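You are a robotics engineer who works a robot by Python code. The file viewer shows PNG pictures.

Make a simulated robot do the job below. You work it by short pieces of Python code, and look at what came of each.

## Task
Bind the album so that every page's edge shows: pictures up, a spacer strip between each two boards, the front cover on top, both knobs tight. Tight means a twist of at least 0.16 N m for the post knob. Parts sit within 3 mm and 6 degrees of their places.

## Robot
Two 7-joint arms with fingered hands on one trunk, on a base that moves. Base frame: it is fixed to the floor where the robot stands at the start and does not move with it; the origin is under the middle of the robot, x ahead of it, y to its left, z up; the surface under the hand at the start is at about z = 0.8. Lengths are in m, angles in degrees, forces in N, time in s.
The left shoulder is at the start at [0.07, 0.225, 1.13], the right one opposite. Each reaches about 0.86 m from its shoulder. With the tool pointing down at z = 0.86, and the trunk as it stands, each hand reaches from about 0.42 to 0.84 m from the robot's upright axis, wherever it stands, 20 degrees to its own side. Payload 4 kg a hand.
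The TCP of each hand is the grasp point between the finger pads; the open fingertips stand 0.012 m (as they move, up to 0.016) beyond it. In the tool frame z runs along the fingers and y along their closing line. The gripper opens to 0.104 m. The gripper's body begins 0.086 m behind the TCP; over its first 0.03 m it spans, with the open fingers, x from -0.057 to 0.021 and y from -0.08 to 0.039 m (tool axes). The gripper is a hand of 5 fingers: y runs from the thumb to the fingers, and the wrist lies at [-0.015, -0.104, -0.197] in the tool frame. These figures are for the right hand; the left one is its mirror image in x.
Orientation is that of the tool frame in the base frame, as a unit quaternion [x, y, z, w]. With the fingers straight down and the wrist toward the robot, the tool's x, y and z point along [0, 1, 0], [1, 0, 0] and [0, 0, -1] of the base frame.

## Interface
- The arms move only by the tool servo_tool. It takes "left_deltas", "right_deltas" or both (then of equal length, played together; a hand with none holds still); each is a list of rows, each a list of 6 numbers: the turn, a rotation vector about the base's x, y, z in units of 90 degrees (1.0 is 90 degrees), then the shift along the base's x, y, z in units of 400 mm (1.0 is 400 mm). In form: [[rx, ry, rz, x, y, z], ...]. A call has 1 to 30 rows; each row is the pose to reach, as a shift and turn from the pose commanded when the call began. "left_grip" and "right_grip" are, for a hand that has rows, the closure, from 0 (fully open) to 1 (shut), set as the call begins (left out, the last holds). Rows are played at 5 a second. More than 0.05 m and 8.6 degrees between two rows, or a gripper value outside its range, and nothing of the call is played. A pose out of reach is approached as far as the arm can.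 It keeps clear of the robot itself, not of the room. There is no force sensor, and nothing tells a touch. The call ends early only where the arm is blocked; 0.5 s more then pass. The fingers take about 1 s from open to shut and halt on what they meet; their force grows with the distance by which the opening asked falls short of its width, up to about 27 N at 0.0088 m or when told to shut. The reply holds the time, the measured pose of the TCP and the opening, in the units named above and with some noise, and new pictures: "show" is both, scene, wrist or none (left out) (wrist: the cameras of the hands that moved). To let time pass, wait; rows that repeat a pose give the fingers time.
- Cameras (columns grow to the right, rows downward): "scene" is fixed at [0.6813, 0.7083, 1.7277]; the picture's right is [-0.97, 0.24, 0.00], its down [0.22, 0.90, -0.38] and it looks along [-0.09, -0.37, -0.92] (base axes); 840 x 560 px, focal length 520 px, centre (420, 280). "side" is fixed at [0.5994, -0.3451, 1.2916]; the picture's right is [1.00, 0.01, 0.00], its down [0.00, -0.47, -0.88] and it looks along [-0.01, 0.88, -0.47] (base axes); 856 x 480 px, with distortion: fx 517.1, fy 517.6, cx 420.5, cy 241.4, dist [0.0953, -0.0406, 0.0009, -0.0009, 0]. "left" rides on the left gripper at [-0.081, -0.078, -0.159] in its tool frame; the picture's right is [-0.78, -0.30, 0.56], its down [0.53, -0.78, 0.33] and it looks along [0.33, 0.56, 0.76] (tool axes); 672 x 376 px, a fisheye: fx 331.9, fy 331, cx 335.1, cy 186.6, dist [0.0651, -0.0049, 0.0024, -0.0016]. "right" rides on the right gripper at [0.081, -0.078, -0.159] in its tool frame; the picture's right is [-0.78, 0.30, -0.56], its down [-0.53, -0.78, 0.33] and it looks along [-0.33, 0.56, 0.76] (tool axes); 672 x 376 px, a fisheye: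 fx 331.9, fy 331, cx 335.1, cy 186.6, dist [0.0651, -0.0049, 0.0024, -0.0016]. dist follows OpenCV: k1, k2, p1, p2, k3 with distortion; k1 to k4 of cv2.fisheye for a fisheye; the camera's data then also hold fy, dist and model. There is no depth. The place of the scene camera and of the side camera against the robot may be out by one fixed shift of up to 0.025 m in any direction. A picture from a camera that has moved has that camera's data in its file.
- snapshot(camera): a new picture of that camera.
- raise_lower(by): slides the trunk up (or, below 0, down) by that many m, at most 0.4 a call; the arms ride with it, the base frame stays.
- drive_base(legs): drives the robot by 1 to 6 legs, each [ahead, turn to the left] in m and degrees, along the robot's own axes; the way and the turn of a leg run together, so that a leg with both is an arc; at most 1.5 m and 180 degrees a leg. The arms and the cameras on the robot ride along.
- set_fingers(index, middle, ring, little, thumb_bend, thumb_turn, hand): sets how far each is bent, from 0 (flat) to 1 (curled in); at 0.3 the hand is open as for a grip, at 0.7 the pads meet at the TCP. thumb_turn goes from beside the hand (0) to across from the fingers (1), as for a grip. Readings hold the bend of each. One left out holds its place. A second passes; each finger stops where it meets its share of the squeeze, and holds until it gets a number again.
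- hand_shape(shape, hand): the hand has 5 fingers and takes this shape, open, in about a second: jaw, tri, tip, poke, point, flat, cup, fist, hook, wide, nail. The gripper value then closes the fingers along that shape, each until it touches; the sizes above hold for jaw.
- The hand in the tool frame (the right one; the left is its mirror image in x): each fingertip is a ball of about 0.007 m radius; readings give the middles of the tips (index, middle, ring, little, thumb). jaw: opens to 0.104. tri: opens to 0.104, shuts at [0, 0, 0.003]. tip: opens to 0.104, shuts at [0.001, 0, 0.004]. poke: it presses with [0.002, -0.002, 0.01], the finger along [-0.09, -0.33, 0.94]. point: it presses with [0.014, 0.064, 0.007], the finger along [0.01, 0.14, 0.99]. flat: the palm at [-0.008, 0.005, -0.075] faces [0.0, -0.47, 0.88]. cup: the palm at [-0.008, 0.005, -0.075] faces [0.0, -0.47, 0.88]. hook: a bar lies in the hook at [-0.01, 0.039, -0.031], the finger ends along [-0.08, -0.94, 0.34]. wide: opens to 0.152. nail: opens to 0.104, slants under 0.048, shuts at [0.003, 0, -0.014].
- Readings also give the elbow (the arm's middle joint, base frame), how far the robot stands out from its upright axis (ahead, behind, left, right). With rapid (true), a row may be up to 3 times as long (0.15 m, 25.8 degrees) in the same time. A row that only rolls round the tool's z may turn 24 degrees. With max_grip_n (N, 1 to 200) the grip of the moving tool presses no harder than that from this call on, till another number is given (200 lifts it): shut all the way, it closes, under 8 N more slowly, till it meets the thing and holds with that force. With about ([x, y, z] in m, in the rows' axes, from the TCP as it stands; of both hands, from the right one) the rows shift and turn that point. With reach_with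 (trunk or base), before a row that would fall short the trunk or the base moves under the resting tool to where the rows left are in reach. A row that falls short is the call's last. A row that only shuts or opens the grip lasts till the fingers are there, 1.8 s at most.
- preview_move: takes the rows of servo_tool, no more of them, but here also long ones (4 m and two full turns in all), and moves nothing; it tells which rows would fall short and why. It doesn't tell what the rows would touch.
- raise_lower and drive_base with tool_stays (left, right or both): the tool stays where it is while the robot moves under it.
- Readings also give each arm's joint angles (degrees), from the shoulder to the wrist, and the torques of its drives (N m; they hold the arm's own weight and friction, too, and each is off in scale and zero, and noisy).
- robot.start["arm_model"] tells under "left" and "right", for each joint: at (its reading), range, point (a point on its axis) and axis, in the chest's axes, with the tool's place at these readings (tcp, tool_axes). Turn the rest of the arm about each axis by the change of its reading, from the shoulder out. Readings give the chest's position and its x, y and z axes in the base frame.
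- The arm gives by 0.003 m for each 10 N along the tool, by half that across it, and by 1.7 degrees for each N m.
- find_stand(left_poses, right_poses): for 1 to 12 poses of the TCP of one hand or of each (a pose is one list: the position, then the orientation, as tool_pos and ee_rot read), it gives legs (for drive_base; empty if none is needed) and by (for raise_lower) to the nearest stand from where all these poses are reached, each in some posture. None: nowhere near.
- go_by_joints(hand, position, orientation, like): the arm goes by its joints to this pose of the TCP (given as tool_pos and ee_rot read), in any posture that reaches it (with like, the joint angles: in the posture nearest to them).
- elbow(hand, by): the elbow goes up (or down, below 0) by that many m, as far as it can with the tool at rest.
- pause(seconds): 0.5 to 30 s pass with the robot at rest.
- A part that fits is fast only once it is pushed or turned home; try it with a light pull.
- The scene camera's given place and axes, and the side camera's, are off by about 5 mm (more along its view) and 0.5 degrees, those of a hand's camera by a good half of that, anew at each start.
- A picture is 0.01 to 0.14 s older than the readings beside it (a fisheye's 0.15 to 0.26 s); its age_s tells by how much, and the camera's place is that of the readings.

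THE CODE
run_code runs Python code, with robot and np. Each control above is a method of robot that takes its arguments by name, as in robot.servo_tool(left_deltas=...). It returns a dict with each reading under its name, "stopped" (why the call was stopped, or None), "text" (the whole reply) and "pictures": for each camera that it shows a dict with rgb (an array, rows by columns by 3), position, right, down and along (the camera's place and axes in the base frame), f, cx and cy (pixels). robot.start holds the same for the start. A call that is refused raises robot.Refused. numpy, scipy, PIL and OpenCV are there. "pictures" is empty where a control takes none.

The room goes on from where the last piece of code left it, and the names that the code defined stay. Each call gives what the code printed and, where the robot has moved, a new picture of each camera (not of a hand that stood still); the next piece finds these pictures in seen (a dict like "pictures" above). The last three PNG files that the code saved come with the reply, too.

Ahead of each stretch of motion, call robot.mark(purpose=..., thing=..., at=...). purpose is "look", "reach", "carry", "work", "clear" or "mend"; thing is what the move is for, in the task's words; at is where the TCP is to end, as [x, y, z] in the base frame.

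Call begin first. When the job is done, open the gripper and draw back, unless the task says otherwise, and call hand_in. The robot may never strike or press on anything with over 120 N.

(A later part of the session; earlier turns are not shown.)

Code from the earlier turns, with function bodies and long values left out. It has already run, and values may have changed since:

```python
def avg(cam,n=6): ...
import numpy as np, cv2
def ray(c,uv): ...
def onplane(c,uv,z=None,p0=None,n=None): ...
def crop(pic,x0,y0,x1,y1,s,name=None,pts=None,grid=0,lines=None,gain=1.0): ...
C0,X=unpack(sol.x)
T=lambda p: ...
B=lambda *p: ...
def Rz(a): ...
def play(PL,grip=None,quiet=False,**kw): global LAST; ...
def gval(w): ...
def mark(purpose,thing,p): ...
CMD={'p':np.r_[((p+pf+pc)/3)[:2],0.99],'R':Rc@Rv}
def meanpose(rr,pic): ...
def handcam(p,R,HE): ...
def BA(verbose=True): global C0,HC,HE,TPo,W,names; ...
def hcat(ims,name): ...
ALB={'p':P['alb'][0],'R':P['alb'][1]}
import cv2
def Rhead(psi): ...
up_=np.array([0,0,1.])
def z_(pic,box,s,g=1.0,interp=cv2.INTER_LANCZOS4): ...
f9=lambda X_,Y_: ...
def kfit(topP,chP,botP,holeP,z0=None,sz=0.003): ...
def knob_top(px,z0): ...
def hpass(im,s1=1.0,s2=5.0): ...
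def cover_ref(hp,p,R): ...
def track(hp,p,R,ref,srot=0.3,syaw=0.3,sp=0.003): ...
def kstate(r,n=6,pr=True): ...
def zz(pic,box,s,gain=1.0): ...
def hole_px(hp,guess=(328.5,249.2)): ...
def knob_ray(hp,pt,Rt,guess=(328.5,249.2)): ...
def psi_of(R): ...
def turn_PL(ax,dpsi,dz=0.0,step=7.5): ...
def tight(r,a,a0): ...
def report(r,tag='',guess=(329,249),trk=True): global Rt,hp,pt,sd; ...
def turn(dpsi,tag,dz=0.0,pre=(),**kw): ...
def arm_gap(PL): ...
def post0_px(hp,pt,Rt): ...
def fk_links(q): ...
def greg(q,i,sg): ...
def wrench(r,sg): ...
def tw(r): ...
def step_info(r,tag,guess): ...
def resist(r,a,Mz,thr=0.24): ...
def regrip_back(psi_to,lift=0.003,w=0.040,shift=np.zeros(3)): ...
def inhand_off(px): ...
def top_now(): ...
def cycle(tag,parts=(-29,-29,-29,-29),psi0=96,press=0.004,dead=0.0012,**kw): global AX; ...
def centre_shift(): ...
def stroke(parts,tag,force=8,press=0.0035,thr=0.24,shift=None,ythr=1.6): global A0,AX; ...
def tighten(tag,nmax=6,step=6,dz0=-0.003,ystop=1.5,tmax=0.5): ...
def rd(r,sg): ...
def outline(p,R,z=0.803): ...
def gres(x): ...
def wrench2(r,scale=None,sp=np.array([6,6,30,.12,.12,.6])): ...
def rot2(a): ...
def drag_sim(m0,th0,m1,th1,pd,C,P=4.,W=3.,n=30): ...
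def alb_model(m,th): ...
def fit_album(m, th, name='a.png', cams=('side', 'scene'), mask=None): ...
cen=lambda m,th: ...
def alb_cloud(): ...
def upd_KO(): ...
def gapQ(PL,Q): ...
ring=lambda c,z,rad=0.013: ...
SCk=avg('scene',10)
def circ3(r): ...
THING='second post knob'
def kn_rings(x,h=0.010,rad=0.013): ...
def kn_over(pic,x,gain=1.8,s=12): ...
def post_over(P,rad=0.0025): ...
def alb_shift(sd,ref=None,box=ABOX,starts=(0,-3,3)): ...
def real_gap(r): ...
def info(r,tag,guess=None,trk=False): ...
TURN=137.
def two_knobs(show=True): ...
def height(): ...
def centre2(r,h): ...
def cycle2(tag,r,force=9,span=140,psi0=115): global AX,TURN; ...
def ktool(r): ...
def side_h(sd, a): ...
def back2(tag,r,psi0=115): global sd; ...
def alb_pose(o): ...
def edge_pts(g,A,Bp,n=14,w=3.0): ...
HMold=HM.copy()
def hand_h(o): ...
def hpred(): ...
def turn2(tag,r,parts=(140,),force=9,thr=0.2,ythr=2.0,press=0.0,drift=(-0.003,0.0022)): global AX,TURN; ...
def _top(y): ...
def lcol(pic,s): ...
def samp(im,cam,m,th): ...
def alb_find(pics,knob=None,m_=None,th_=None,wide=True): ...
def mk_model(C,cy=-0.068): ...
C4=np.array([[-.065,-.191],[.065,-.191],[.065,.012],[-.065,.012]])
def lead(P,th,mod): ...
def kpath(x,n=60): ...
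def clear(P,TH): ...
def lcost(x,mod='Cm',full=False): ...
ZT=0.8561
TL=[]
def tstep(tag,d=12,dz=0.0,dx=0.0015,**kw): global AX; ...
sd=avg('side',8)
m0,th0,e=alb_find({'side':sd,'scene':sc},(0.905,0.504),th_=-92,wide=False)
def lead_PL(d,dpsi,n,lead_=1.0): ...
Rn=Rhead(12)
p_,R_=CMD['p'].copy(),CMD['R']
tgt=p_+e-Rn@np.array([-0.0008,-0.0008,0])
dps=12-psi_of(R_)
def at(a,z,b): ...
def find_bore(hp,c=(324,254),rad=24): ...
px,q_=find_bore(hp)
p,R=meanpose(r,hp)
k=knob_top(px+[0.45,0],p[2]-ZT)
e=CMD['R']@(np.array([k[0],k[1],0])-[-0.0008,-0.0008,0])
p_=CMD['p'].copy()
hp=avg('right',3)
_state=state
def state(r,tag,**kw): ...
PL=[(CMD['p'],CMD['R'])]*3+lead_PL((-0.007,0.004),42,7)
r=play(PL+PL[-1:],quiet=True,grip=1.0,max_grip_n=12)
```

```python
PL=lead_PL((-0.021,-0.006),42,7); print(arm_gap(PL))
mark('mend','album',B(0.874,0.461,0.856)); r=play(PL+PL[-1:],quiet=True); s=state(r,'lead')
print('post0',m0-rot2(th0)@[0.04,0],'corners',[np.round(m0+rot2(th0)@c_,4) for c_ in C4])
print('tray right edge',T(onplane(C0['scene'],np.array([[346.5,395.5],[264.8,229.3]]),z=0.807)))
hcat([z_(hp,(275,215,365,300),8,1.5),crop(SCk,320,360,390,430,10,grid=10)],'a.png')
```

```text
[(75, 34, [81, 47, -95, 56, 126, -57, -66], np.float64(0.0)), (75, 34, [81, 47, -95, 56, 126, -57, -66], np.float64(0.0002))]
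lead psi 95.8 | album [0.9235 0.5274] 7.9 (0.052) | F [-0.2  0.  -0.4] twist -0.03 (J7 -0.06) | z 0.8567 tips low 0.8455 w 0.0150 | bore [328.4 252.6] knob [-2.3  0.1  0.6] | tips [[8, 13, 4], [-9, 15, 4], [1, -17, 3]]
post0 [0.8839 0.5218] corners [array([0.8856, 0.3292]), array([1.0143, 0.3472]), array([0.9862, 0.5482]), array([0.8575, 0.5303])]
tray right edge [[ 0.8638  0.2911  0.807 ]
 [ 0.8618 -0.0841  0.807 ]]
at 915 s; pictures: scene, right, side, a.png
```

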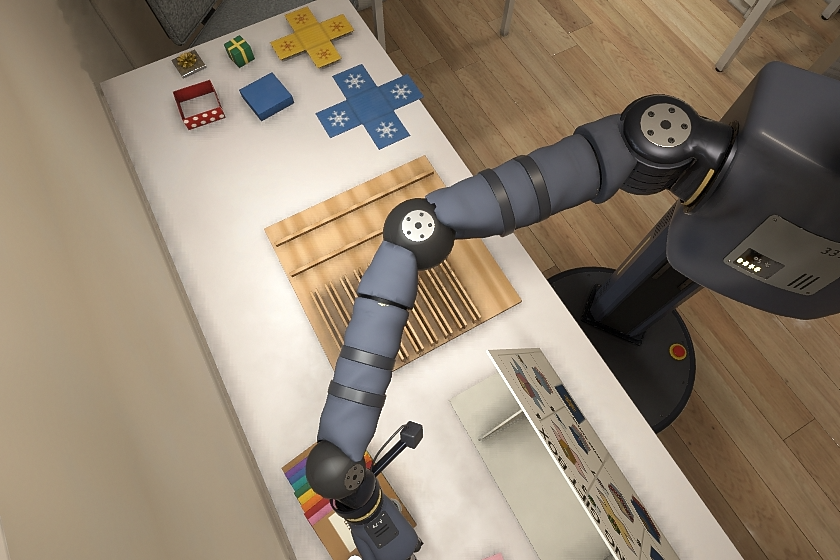

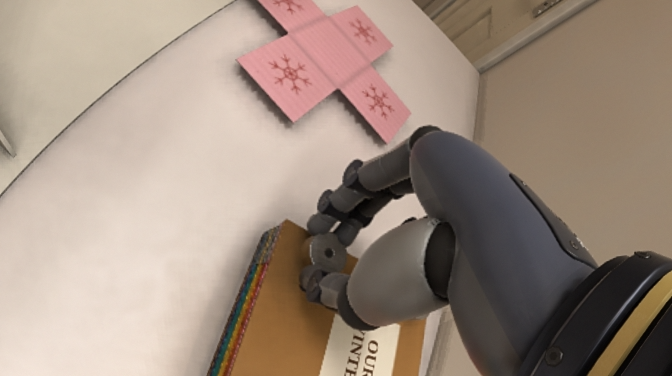

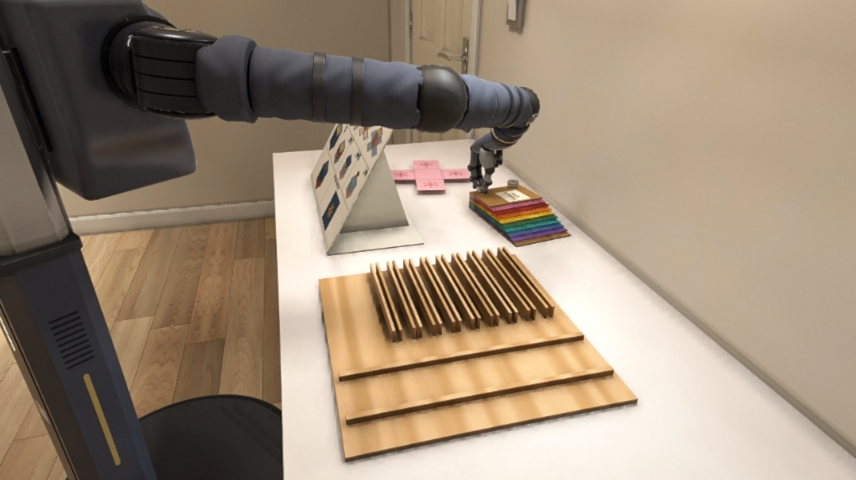

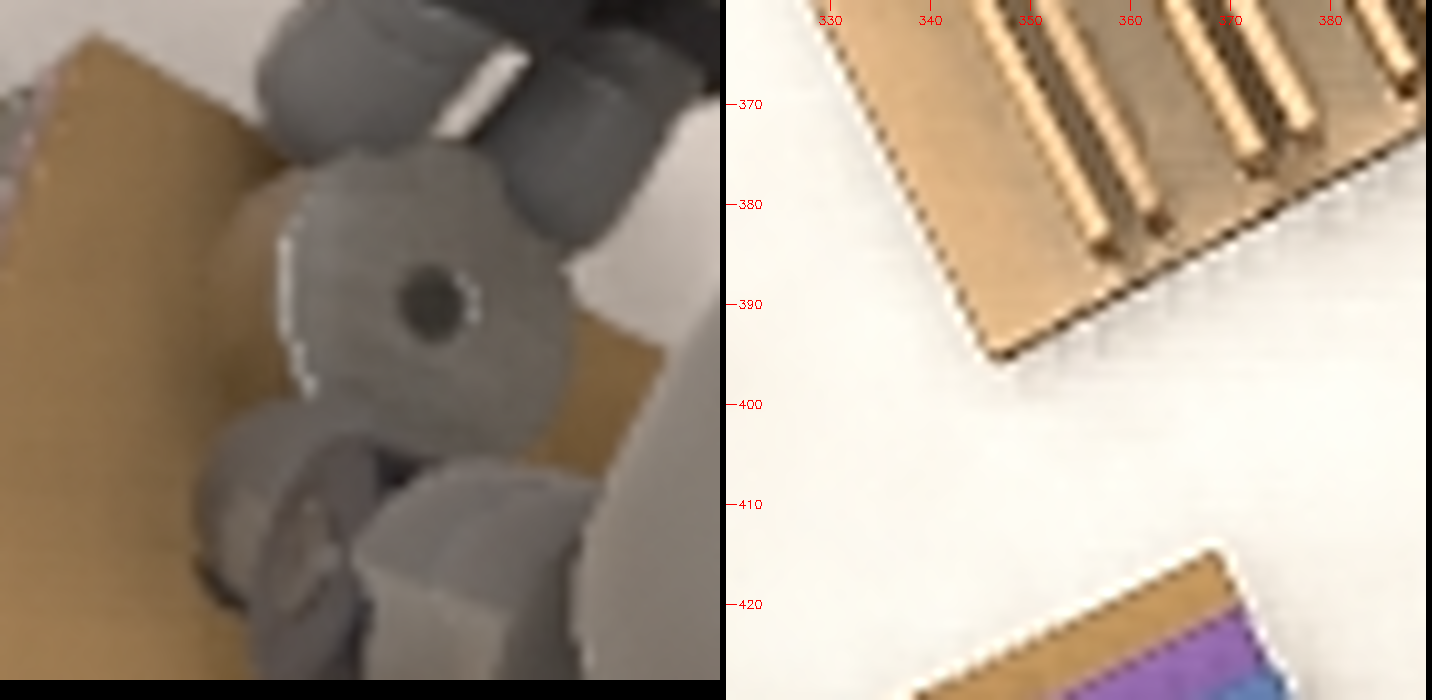

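```python
p_=CMD['p'].copy(); d=B(-0.008,-0.061,-0.0008)
PL=[(p_+d*a,CMD['R']) for a in (0.08,0.25,0.45,0.65,0.83,0.95,1,1)]; print(arm_gap(PL))
mark('carry','album',p_+d); r=play(PL,quiet=True); s=state(r,'wedge')
print('post0',m0-rot2(th0)@[0.04,0],'corners',[np.round(m0+rot2(th0)@c_,4) for c_ in C4])
print(arm_gap(turn_PL(CMD['p'],-120,step=8.5)))
sc=avg('scene',5); SCw=sc
hcat([z_(hp,(275,215,365,300),8,1.5),crop(sc,250,350,420,520,4,grid=20)],'a.png')
```

```text
[(87, 37, [81, 57, -96, 64, 127, -57, -68], np.float64(0.0)), (87, 37, [81, 57, -96, 64, 127, -57, -68], np.float64(0.0))]
wedge psi 96.1 | album [0.9161 0.4761] 22.3 (0.054) | F [ 0.2 -2.3  0. ] twist 0.07 (J7 0.07) | z 0.8555 tips low 0.8443 w 0.0152 | bore [331.9 254.1] knob [-4.  -0.3 -0.6] | tips [[9, 11, 4], [-9, 16, 3], [-3, -17, 3]]
post0 [0.8791 0.4609] corners [array([0.9286, 0.2748]), array([1.0488, 0.3241]), array([0.9717, 0.5119]), array([0.8514, 0.4625])]
[(15, 30, [91, 49, -111, 89, 54, -79, 110], np.float64(0.0)), (15, 30, [91, 49, -111, 89, 54, -80, 110], np.float64(0.0004))]
at 917 s; pictures: scene, right, side, a.png
```

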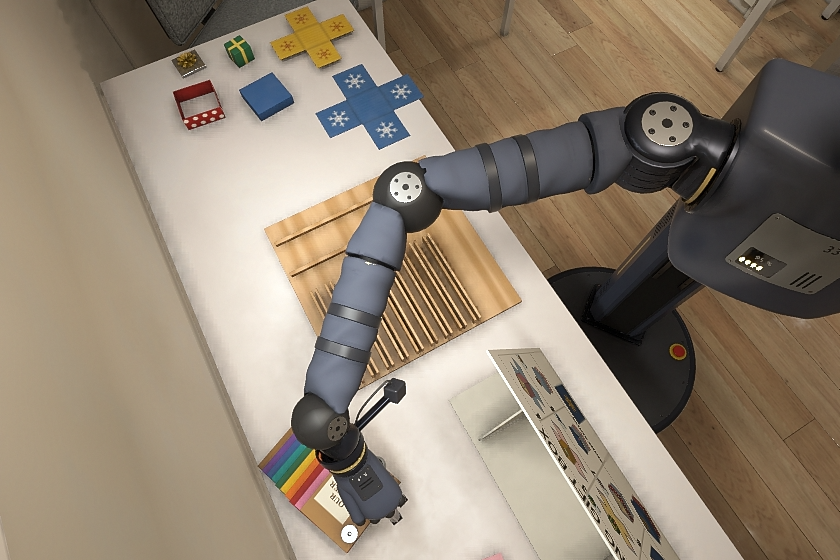

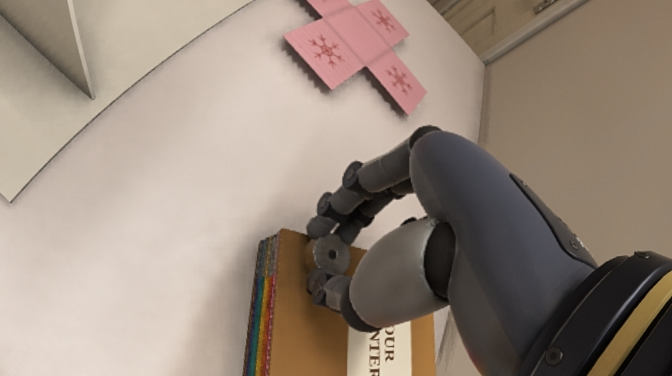

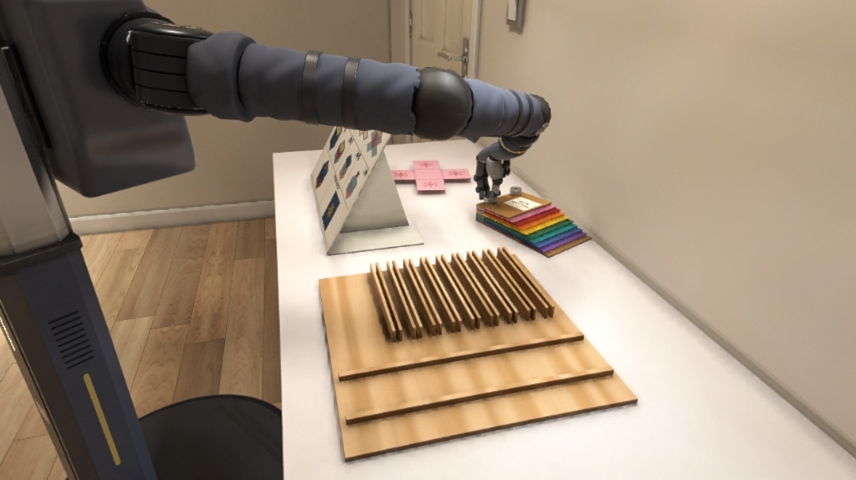

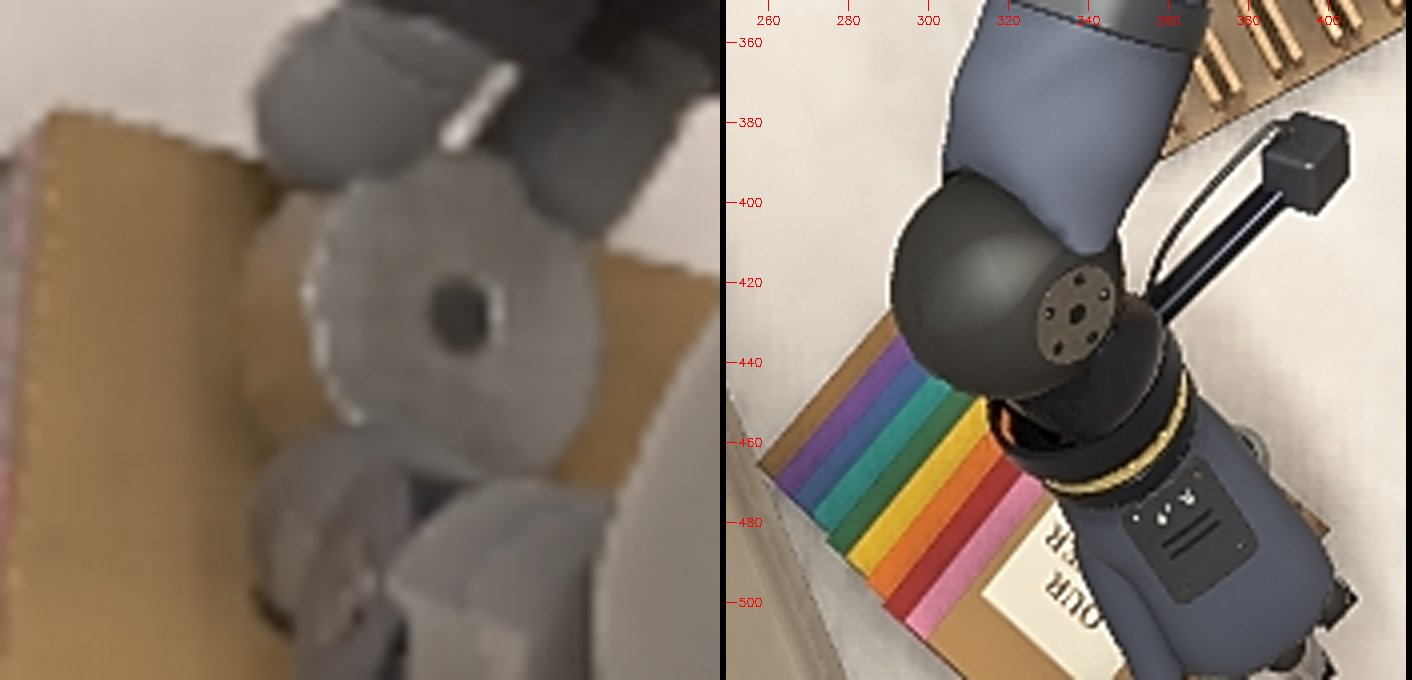

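```python
k=TL[-1]['k']; e=CMD['R']@np.array([k[0],k[1],0]); e[2]=0; AX=CMD['p']+e
T_=turn_PL(AX,-21,dz=-0.0015,step=5.5); PL=[(a+B(-0.003,-0.001,0)*(i+1)/len(T_),b) for i,(a,b) in enumerate(T_)]
mark('work',THING,PL[-1][0]); r=play(PL+PL[-1:],quiet=True,grip=1.0,max_grip_n=200); s=state(r,'k2 wedge')
print('post0',m0-rot2(th0)@[0.04,0],'corners',[np.round(m0+rot2(th0)@c_,4) for c_ in C4],'gap',real_gap(r))
sc=avg('scene',5)
hcat([z_(hp,(275,215,365,300),8,1.5),crop(sc,250,350,420,520,4,grid=20)],'a.png')
```

```text
k2 wedge psi 75.2 | album [0.9146 0.4645] 8.5 (0.046) | F [-0.1  0.8 -3.8] twist 0.20 (J7 0.09) | z 0.8556 tips low 0.8446 w 0.0116 | bore [333.8 254.7] knob [-5.4  0.1 -0.5] | tips [[8, 9, 4], [-8, 15, 4], [-2, -16, 3]]
post0 [0.875  0.4586] corners [array([0.8786, 0.266 ]), array([1.0071, 0.2853]), array([0.9771, 0.486 ]), array([0.8485, 0.4668])] gap 107
at 918 s; pictures: scene, right, side, a.png
```

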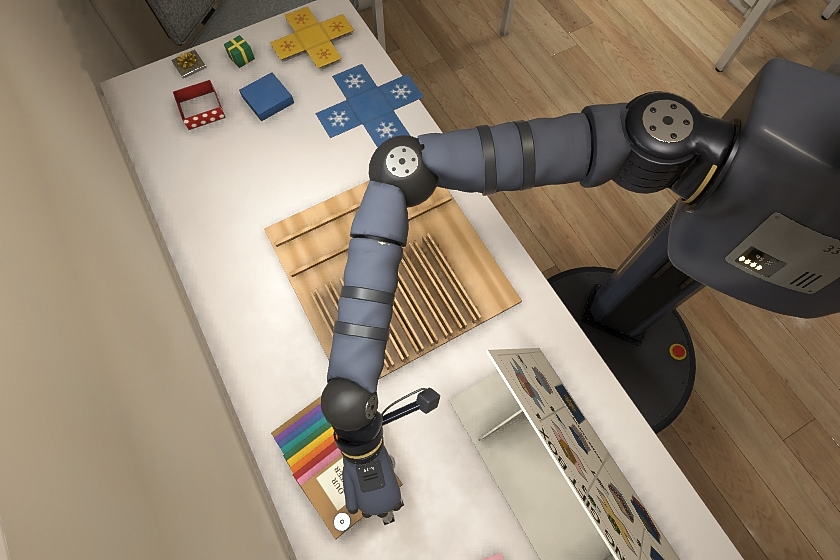

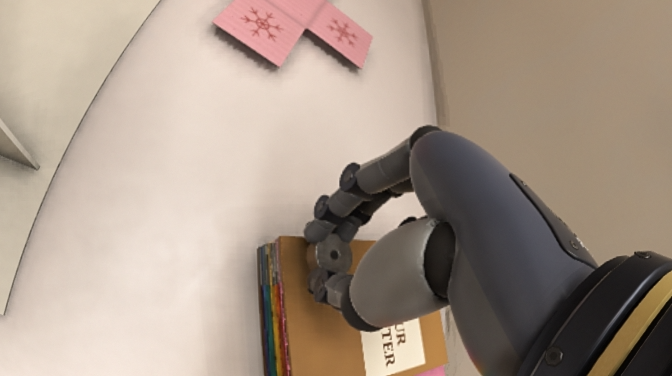

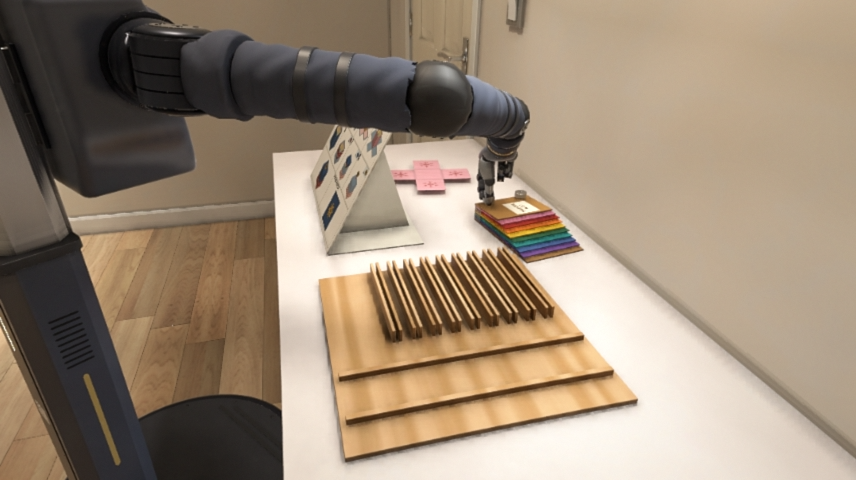

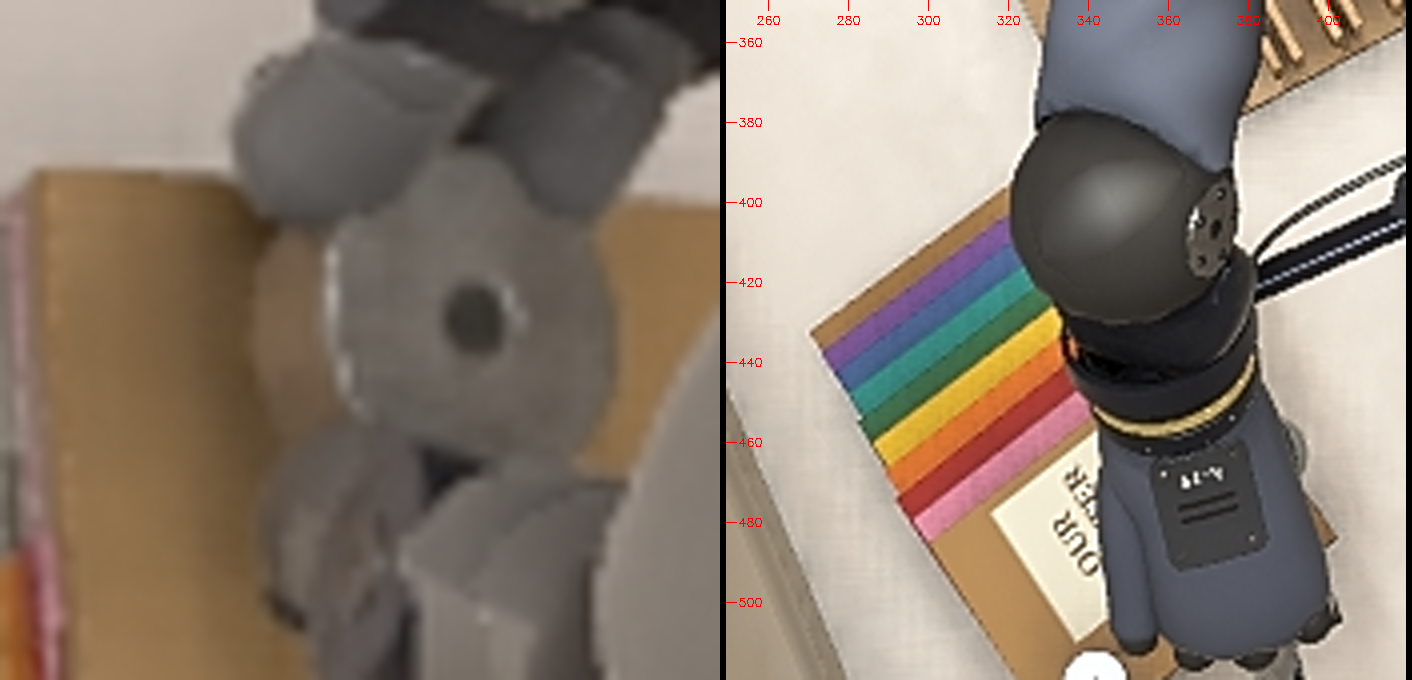

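```python
def regrip(r,psi_to,kx=0.0012,zc=0.8566,zt=None,tag='open',sx=-1):
    k=TL[-1]['k']; e=CMD['R']@np.array([k[0],k[1],0]); e[2]=0; p_,R_=CMD['p'].copy(),CMD['R']; Rn=Rhead(psi_to)
    tgt=p_+e-Rn@np.array([kx,-0.0008,0]); tgt[2]=zc; dps=psi_to-psi_of(R_); n=max(int(np.ceil(abs(dps)/8.5)),2); up=p_.copy(); up[2]=zc+0.0005
    PL=[((p_+up)/2,R_),(up,R_),(up,R_)]+[(up+(tgt-up)*min(1,(i+1)/max(n-1,1)),Rz(dps*(i+1)/n)@R_) for i in range(n)]; PL+=PL[-1:]*2
    g=arm_gap(PL); assert min(x[0] for x in g)>14 and min(x[1] for x in g)>12,g
    mark('work',THING,tgt); r=play(PL,quiet=True,grip=gval(0.042)); return r,state(r,tag,zt=zt,sx=sx)
r,s=regrip(r,104)
hcat([z_(hp,(275,215,365,300),8,1.5),zz(sd,(470,180,535,222),16,1.2)],'a.png')
```

```text
open psi 103.9 | album [0.9145 0.4646] 8.5 (0.053) | F [ 0.  -0.1 -0.4] twist 0.08 (J7 -0.01) | z 0.8562 tips low 0.8449 w 0.0419 | bore [321.2 250.1] knob [ 2.8 -1.1  0.1] | tips [[9, 28, 4], [-7, 27, 4], [0, -29, 3]]
at 920 s; pictures: scene, right, side, a.png
```

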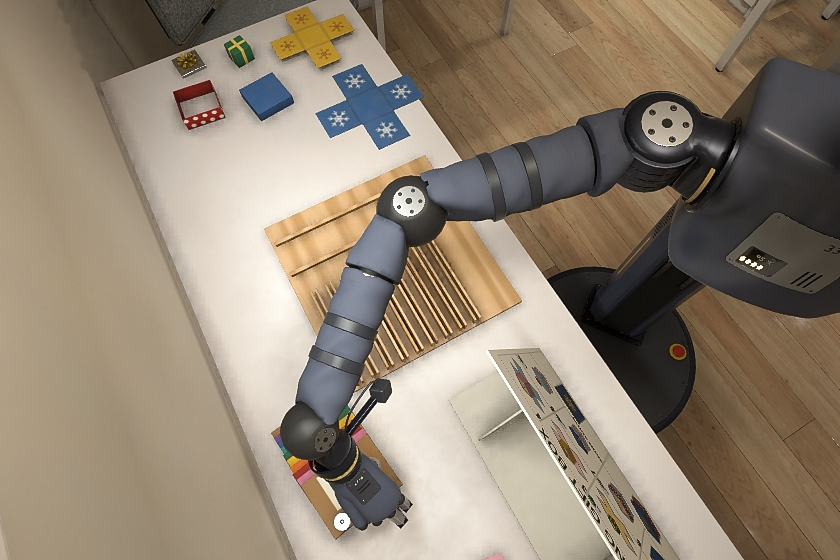

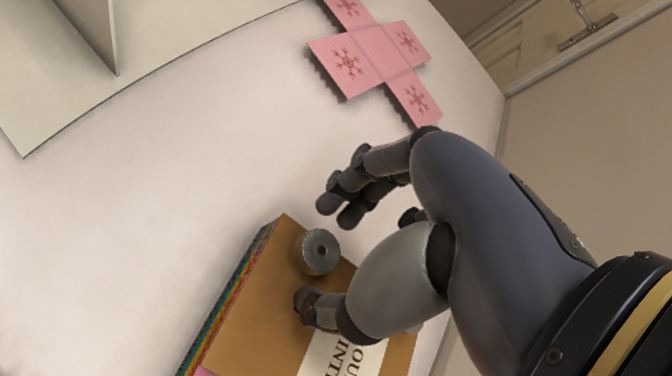

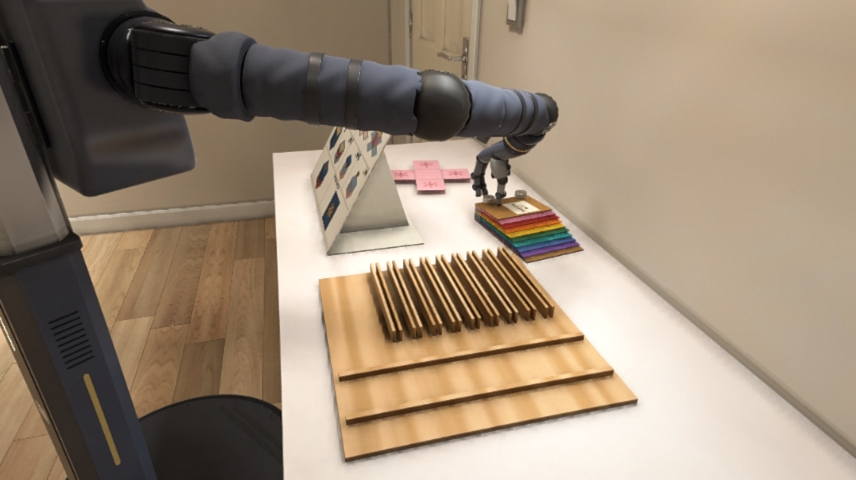

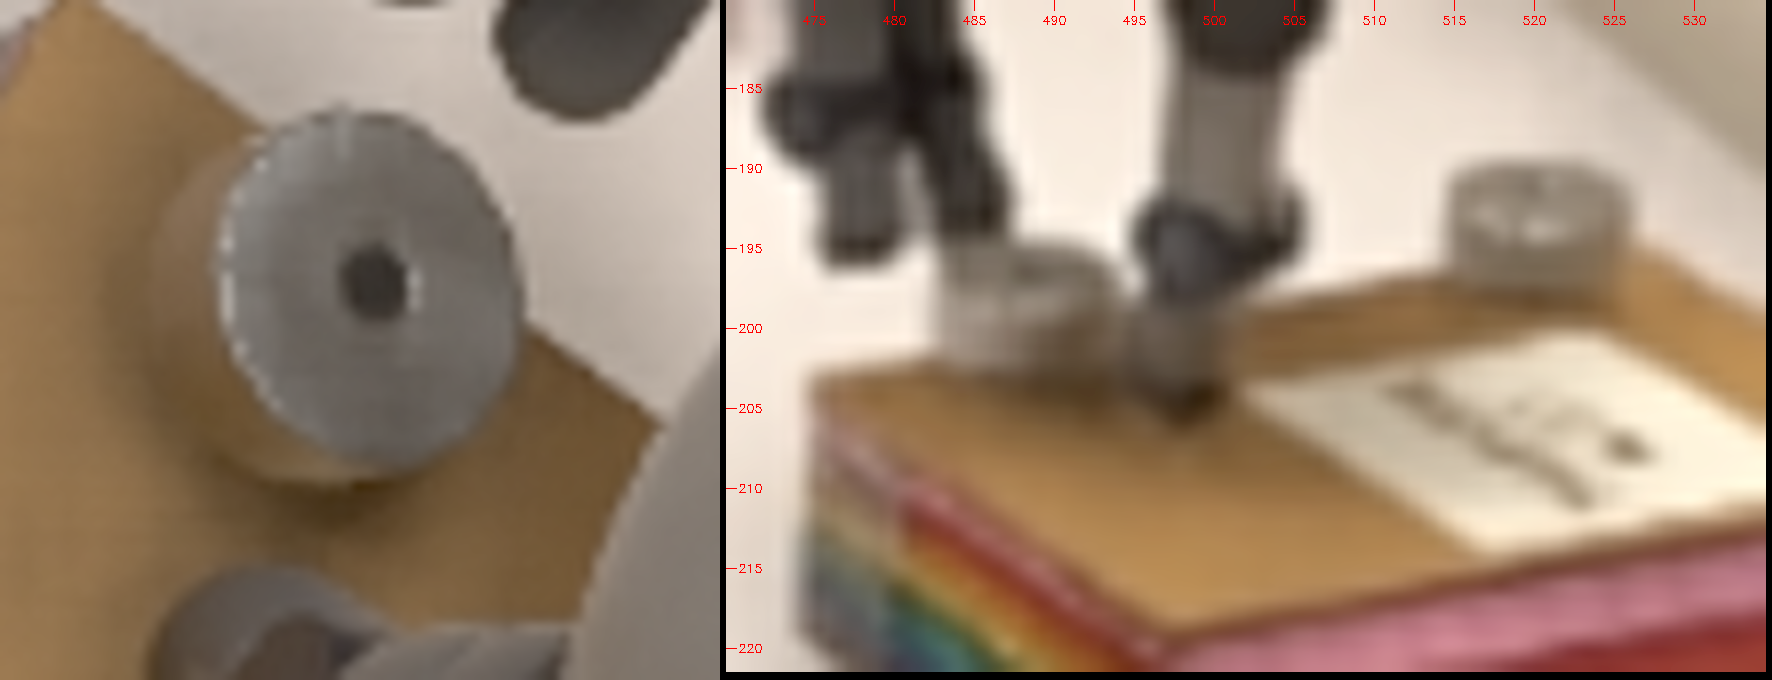

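```python
def grip_twist(tag,d=18,kx=0.0014,dz=-0.0006,press=0.002,**kw):
    global AX
    k=TL[-1]['k']; e=CMD['R']@np.array([k[0],k[1],0]); e[2]=0; AX=CMD['p']+e
    p_=AX-CMD['R']@np.array([kx,-0.0008,0])+dz*up_; R_=CMD['R']; n=3
    PL=[(p_,R_)]*3+[(AX+Rz(-d*a)@(p_-AX)-press*min(1,2*a)*up_,Rz(-d*a)@R_) for a in np.arange(1,n+1)/n]
    mark('work',THING,PL[-1][0]); r=play(PL+PL[-1:],quiet=True,grip=1.0,max_grip_n=200); return r,state(r,tag,**kw)
r,s=grip_twist('k2 twist')
ims=[z_(hp,(275,215,365,300),5,1.5)]
for i in range(2):
    if s['th']<0 or abs(s['k'][0])>0.0055 or min(s['Mz'],s['m7'])>0.3: break
    r,s=tstep('k2 twist',d=12,dx=0.0008); ims+=[z_(hp,(275,215,365,300),5,1.5)]
hcat(ims,'a.png')
```

```text
k2 twist psi 86.3 | album [0.9167 0.4629] 8.3 (0.049) | F [ 0.6 -0.7  1.4] twist -0.05 (J7 -0.04) | z 0.8537 tips low 0.8429 w 0.0141 | bore [328.9 252.6] knob [-1.  -1.3 -2.4] | tips [[9, 12, 4], [-9, 14, 4], [-1, -18, 4]]
k2 twist psi 74.2 | album [0.9172 0.4621] 4.9 (0.047) | F [ 0.1 -0.9  2.1] twist -0.00 (J7 -0.01) | z 0.8526 tips low 0.8411 w 0.0135 | bore [331.7 250.7] knob [-1.7  0.1 -3.5] | tips [[9, 14, 4], [-14, 11, 3], [-3, -16, 2]]
k2 twist psi 62.1 | album [0.911  0.4644] 7.2 (0.046) | F [ 0.8 -0.7  1.8] twist -0.09 (J7 -0.07) | z 0.8534 tips low 0.8418 w 0.0107 | bore [322.5 250.3] knob [ 3.4 -2.1 -2.7] | tips [[10, 13, 4], [-8, 11, 5], [-3, -17, 2]]
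at 924 s; pictures: scene, right, side, a.png
```

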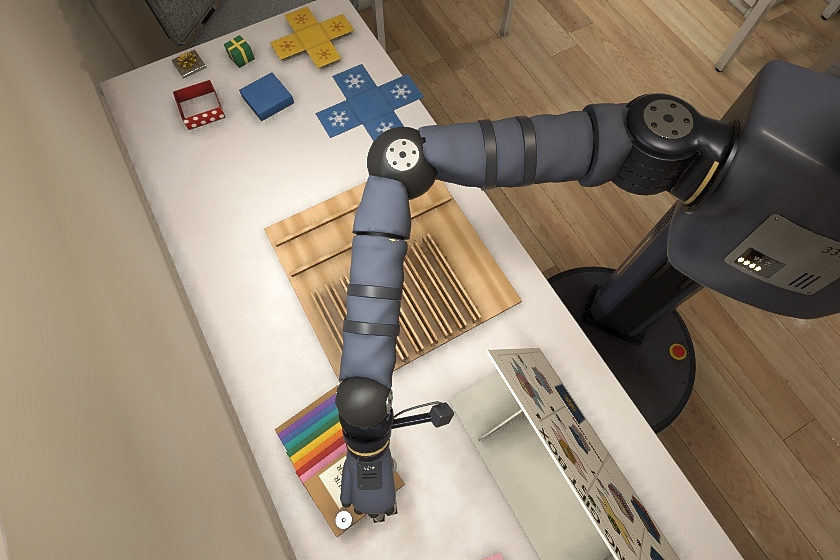

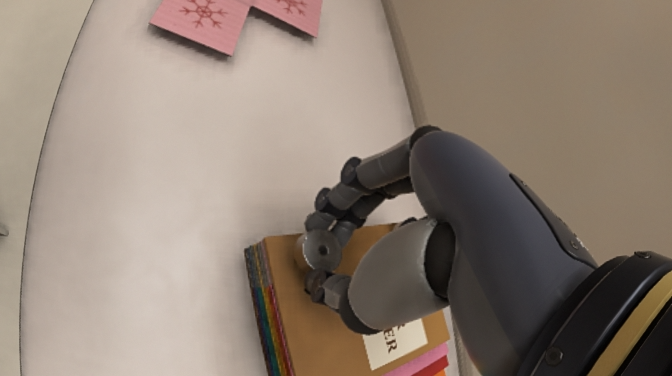

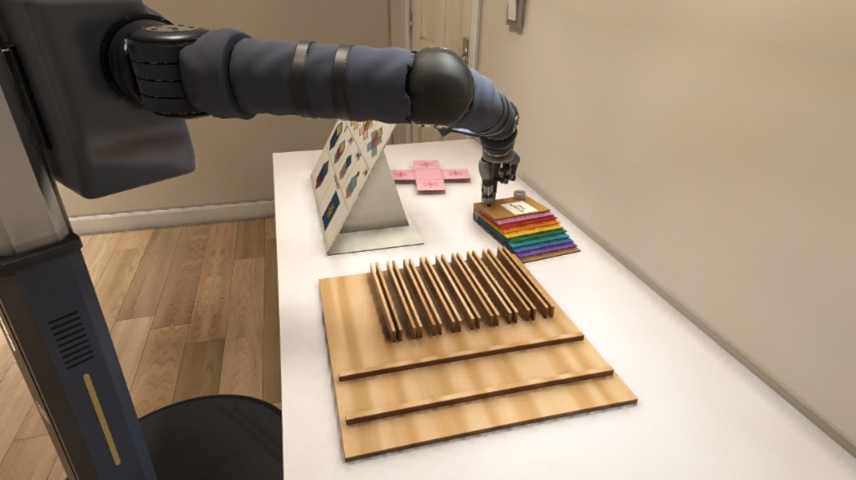

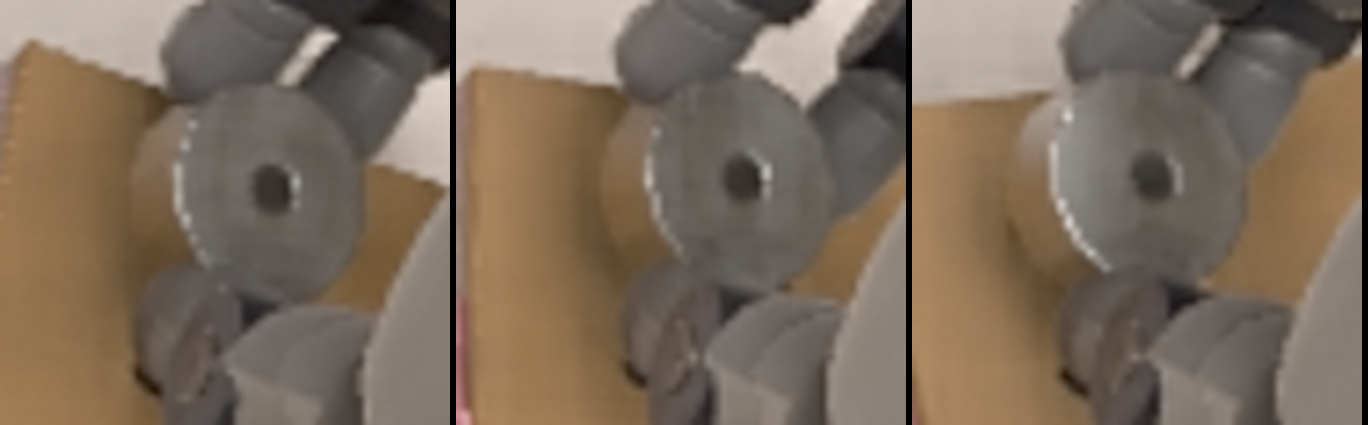

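```python
BASE=[s_ for s_ in TL if s_['tag']=='open'][-1]
r,s=regrip(r,104,kx=-0.0003,zc=0.8563)
hp=avg('right',10); sd=avg('side',12); s['hp']=hp; s['sd']=sd
M2=np.zeros((376,672),np.uint8)
cv2.fillPoly(M2,[np.array([[309,218],[309,150],[420,100],[672,100],[672,376],[358,376],[356,345],[330,334],[304,326],[288,308],[288,275],[290,240],[305,224],[322,220]])],1); HM=M2.astype(HMold.dtype)
def apose(s_):
    p,R=meanpose(s_['r'],s_['hp']); Rr=Rz(BASE['th']-s_['th']); o0=B(*BASE['m'],0); o1=B(*s_['m'],0); return o0+Rr@(p-o1),Rr@R
ALB['p'],ALB['R']=alb_model(BASE['m']-[0,0.002],BASE['th']); pb,Rb=apose(BASE); REF3=cover_ref(BASE['hp'],pb,Rb)
XB=onplane(handcam(pb,Rb,HE),np.array([BASE['px']]),z=ZT)[0]
def dheight(s_):
    p_,R_=apose(s_); pt_,Rt_=track(s_['hp'],p_,R_,REF3,syaw=2.0,sp=0.002); c=handcam(pt_,Rt_,HE); px=hole_px(s_['hp'],s_['px'])
    d=ray(c,np.array([px]))[0]; o_=c['position']; t=((XB-o_)[:2]@d[:2])/(d[:2]@d[:2]); X=o_+t*d; n=np.array([-d[1],d[0],0])/np.hypot(d[0],d[1])
    print('   height against the base picture %.2f mm, across %.2f'%((X[2]-ZT)*1000,(X-XB)@n*1000))
dheight(s)
hcat([z_(BASE['hp'],(265,205,365,300),7,1.5),z_(hp,(265,205,365,300),7,1.5)],'a.png')
hcat([zz(BASE['sd'],(470,185,535,225),13,1.3),zz(sd,(470,185,535,225),13,1.3)],'b.png')
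```

```text
open psi 103.9 | album [0.9113 0.4645] 7.2 (0.052) | F [ 0.5  0.  -0. ] twist -0.01 (J7 -0.03) | z 0.8556 tips low 0.8444 w 0.0425 | bore [325.9 254. ] knob [-0.5 -2.  -0.5] | tips [[9, 28, 4], [-9, 28, 4], [0, -29, 3]]
track: n 1991 shift mm [-1.44 -0.75  1.85] rot [-0.02  0.19  0.13] corr 0.98
   height against the base picture -0.00 mm, across -0.02
at 927 s; pictures: scene, right, side, a.png, b.png
```

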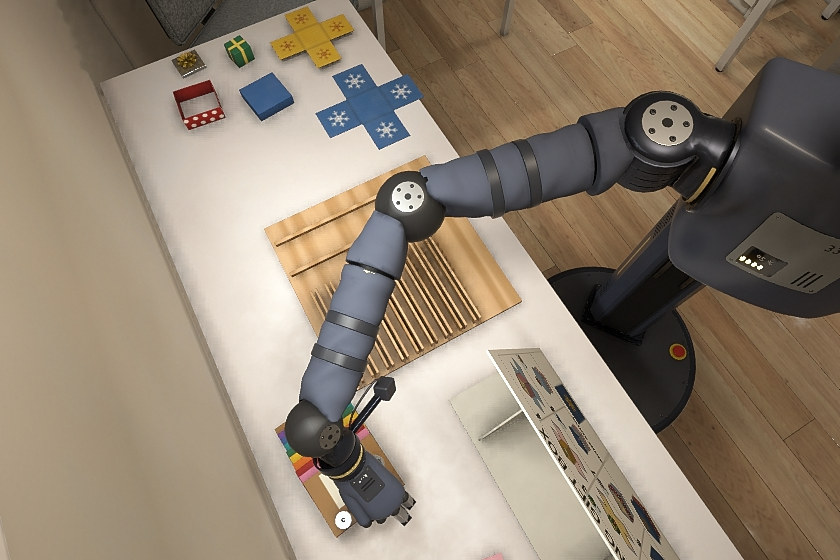

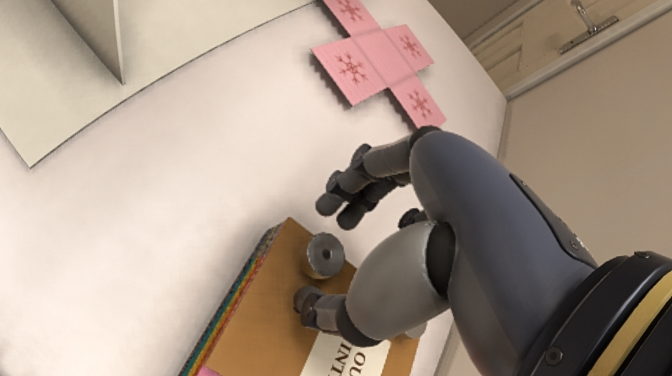

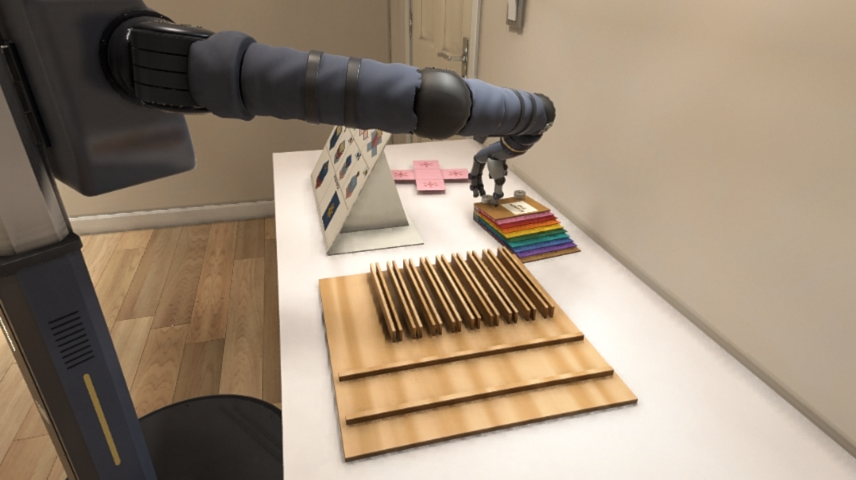

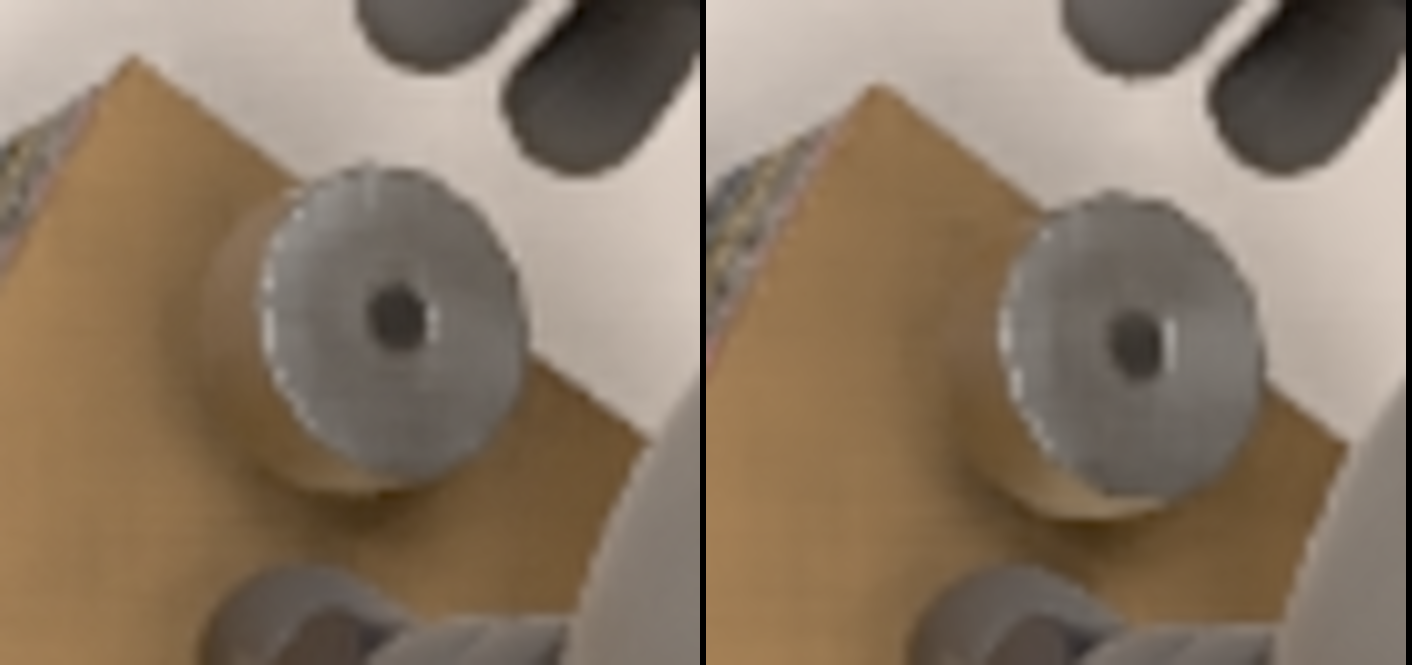

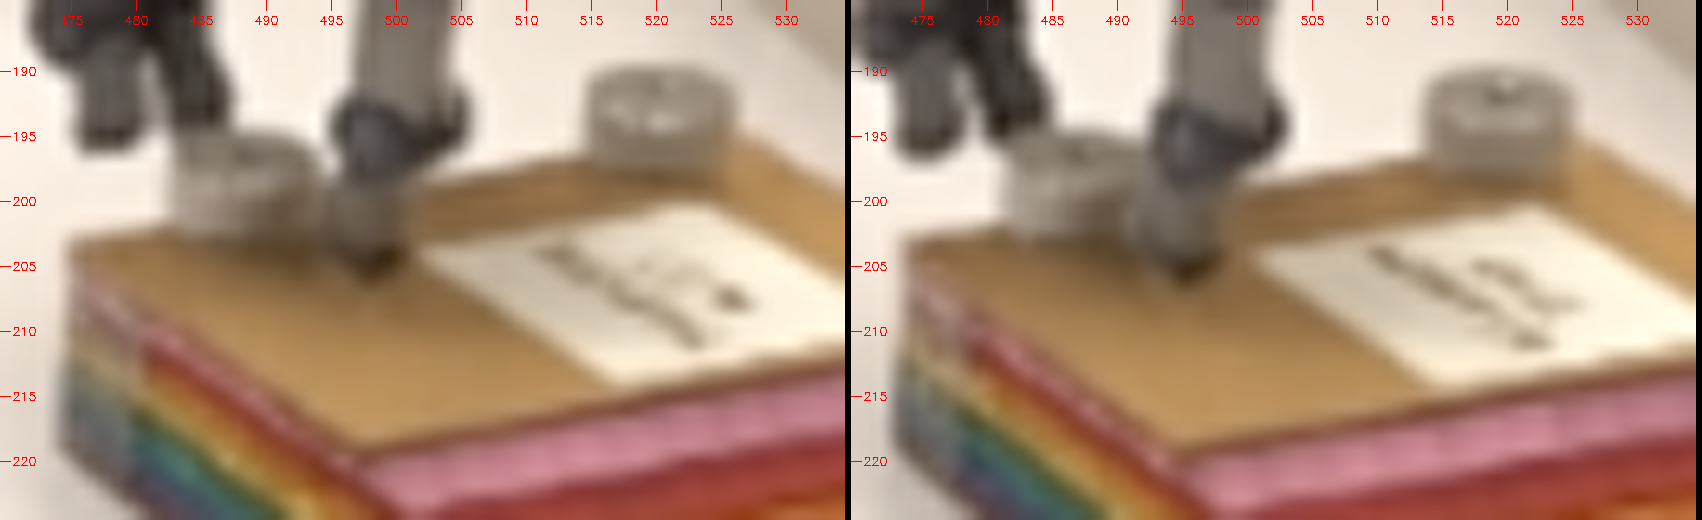

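```python
def wstroke(tag,r,parts,force=12,stop=0.2,**kw):
    global AX,TURN
    ims=[]
    for i,d in enumerate(parts):
        k=TL[-1]['k']; e=CMD['R']@np.array([k[0],k[1],0]); e[2]=0; AX=CMD['p']+e
        T_=turn_PL(AX,-d,step=8.5); g=arm_gap(T_); assert min(x[0] for x in g)>14,g
        if i==0: mark('work',THING,CMD['p']); r=play([(CMD['p'],CMD['R'])]*2+T_,quiet=True,grip=1.0,max_grip_n=force)
        else: r=play(T_,quiet=True)
        s=state(r,tag,**kw); ims+=[z_(hp,(275,215,365,300),4,1.5)]
        if (s['Mz']+s['m7'])/2>stop or abs(s['k'][0])>0.005 or s['tips'][2,0]<-0.007 or s['th']<-2: print('RESISTANCE'); hcat(ims,'a.png'); return r,True
    hcat(ims,'a.png'); return r,False
r,stop=wstroke('k2',r,(24,24,24,24))
```

```text
k2 psi 80.2 | album [0.9148 0.4631] 6.2 (0.047) | F [ 0.8 -1.4  1. ] twist 0.00 (J7 0.02) | z 0.8552 tips low 0.8441 w 0.0184 | bore [330.6 255.8] knob [-3.5 -1.7 -0.9] | tips [[9, 10, 3], [-8, 14, 4], [-2, -18, 2]]
k2 psi 56.0 | album [0.9219 0.4475] 5.9 (0.044) | F [-0.2 -0.9 -0. ] twist 0.11 (J7 -0.01) | z 0.8546 tips low 0.8456 w 0.0149 | bore [323.  268.7] knob [ -1.3 -11.1  -1.5] | tips [[8, 7, 2], [-10, 6, 1], [3, -9, 0]]
k2 psi 32.0 | album [0.9206 0.4407] 7.4 (0.044) | F [-1.1 -1.2  0.6] twist 0.04 (J7 -0.02) | z 0.8547 tips low 0.8442 w 0.0072 | bore [332.4 256. ] knob [-4.3 -1.5 -1.4] | tips [[8, 5, 4], [-9, 6, 2], [0, -7, 0]]
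k2 psi 8.1 | album [0.9179 0.4385] 8.3 (0.040) | F [ 0.  -0.7  0.1] twist -0.01 (J7 0.01) | z 0.8550 tips low 0.8438 w 0.0000 | bore [326.5 230.7] knob [ 4.5 10.5 -1.1] | tips [[9, 3, 4], [-8, 4, 3], [0, -4, 2]]
at 933 s; pictures: scene, right, side, a.png
```

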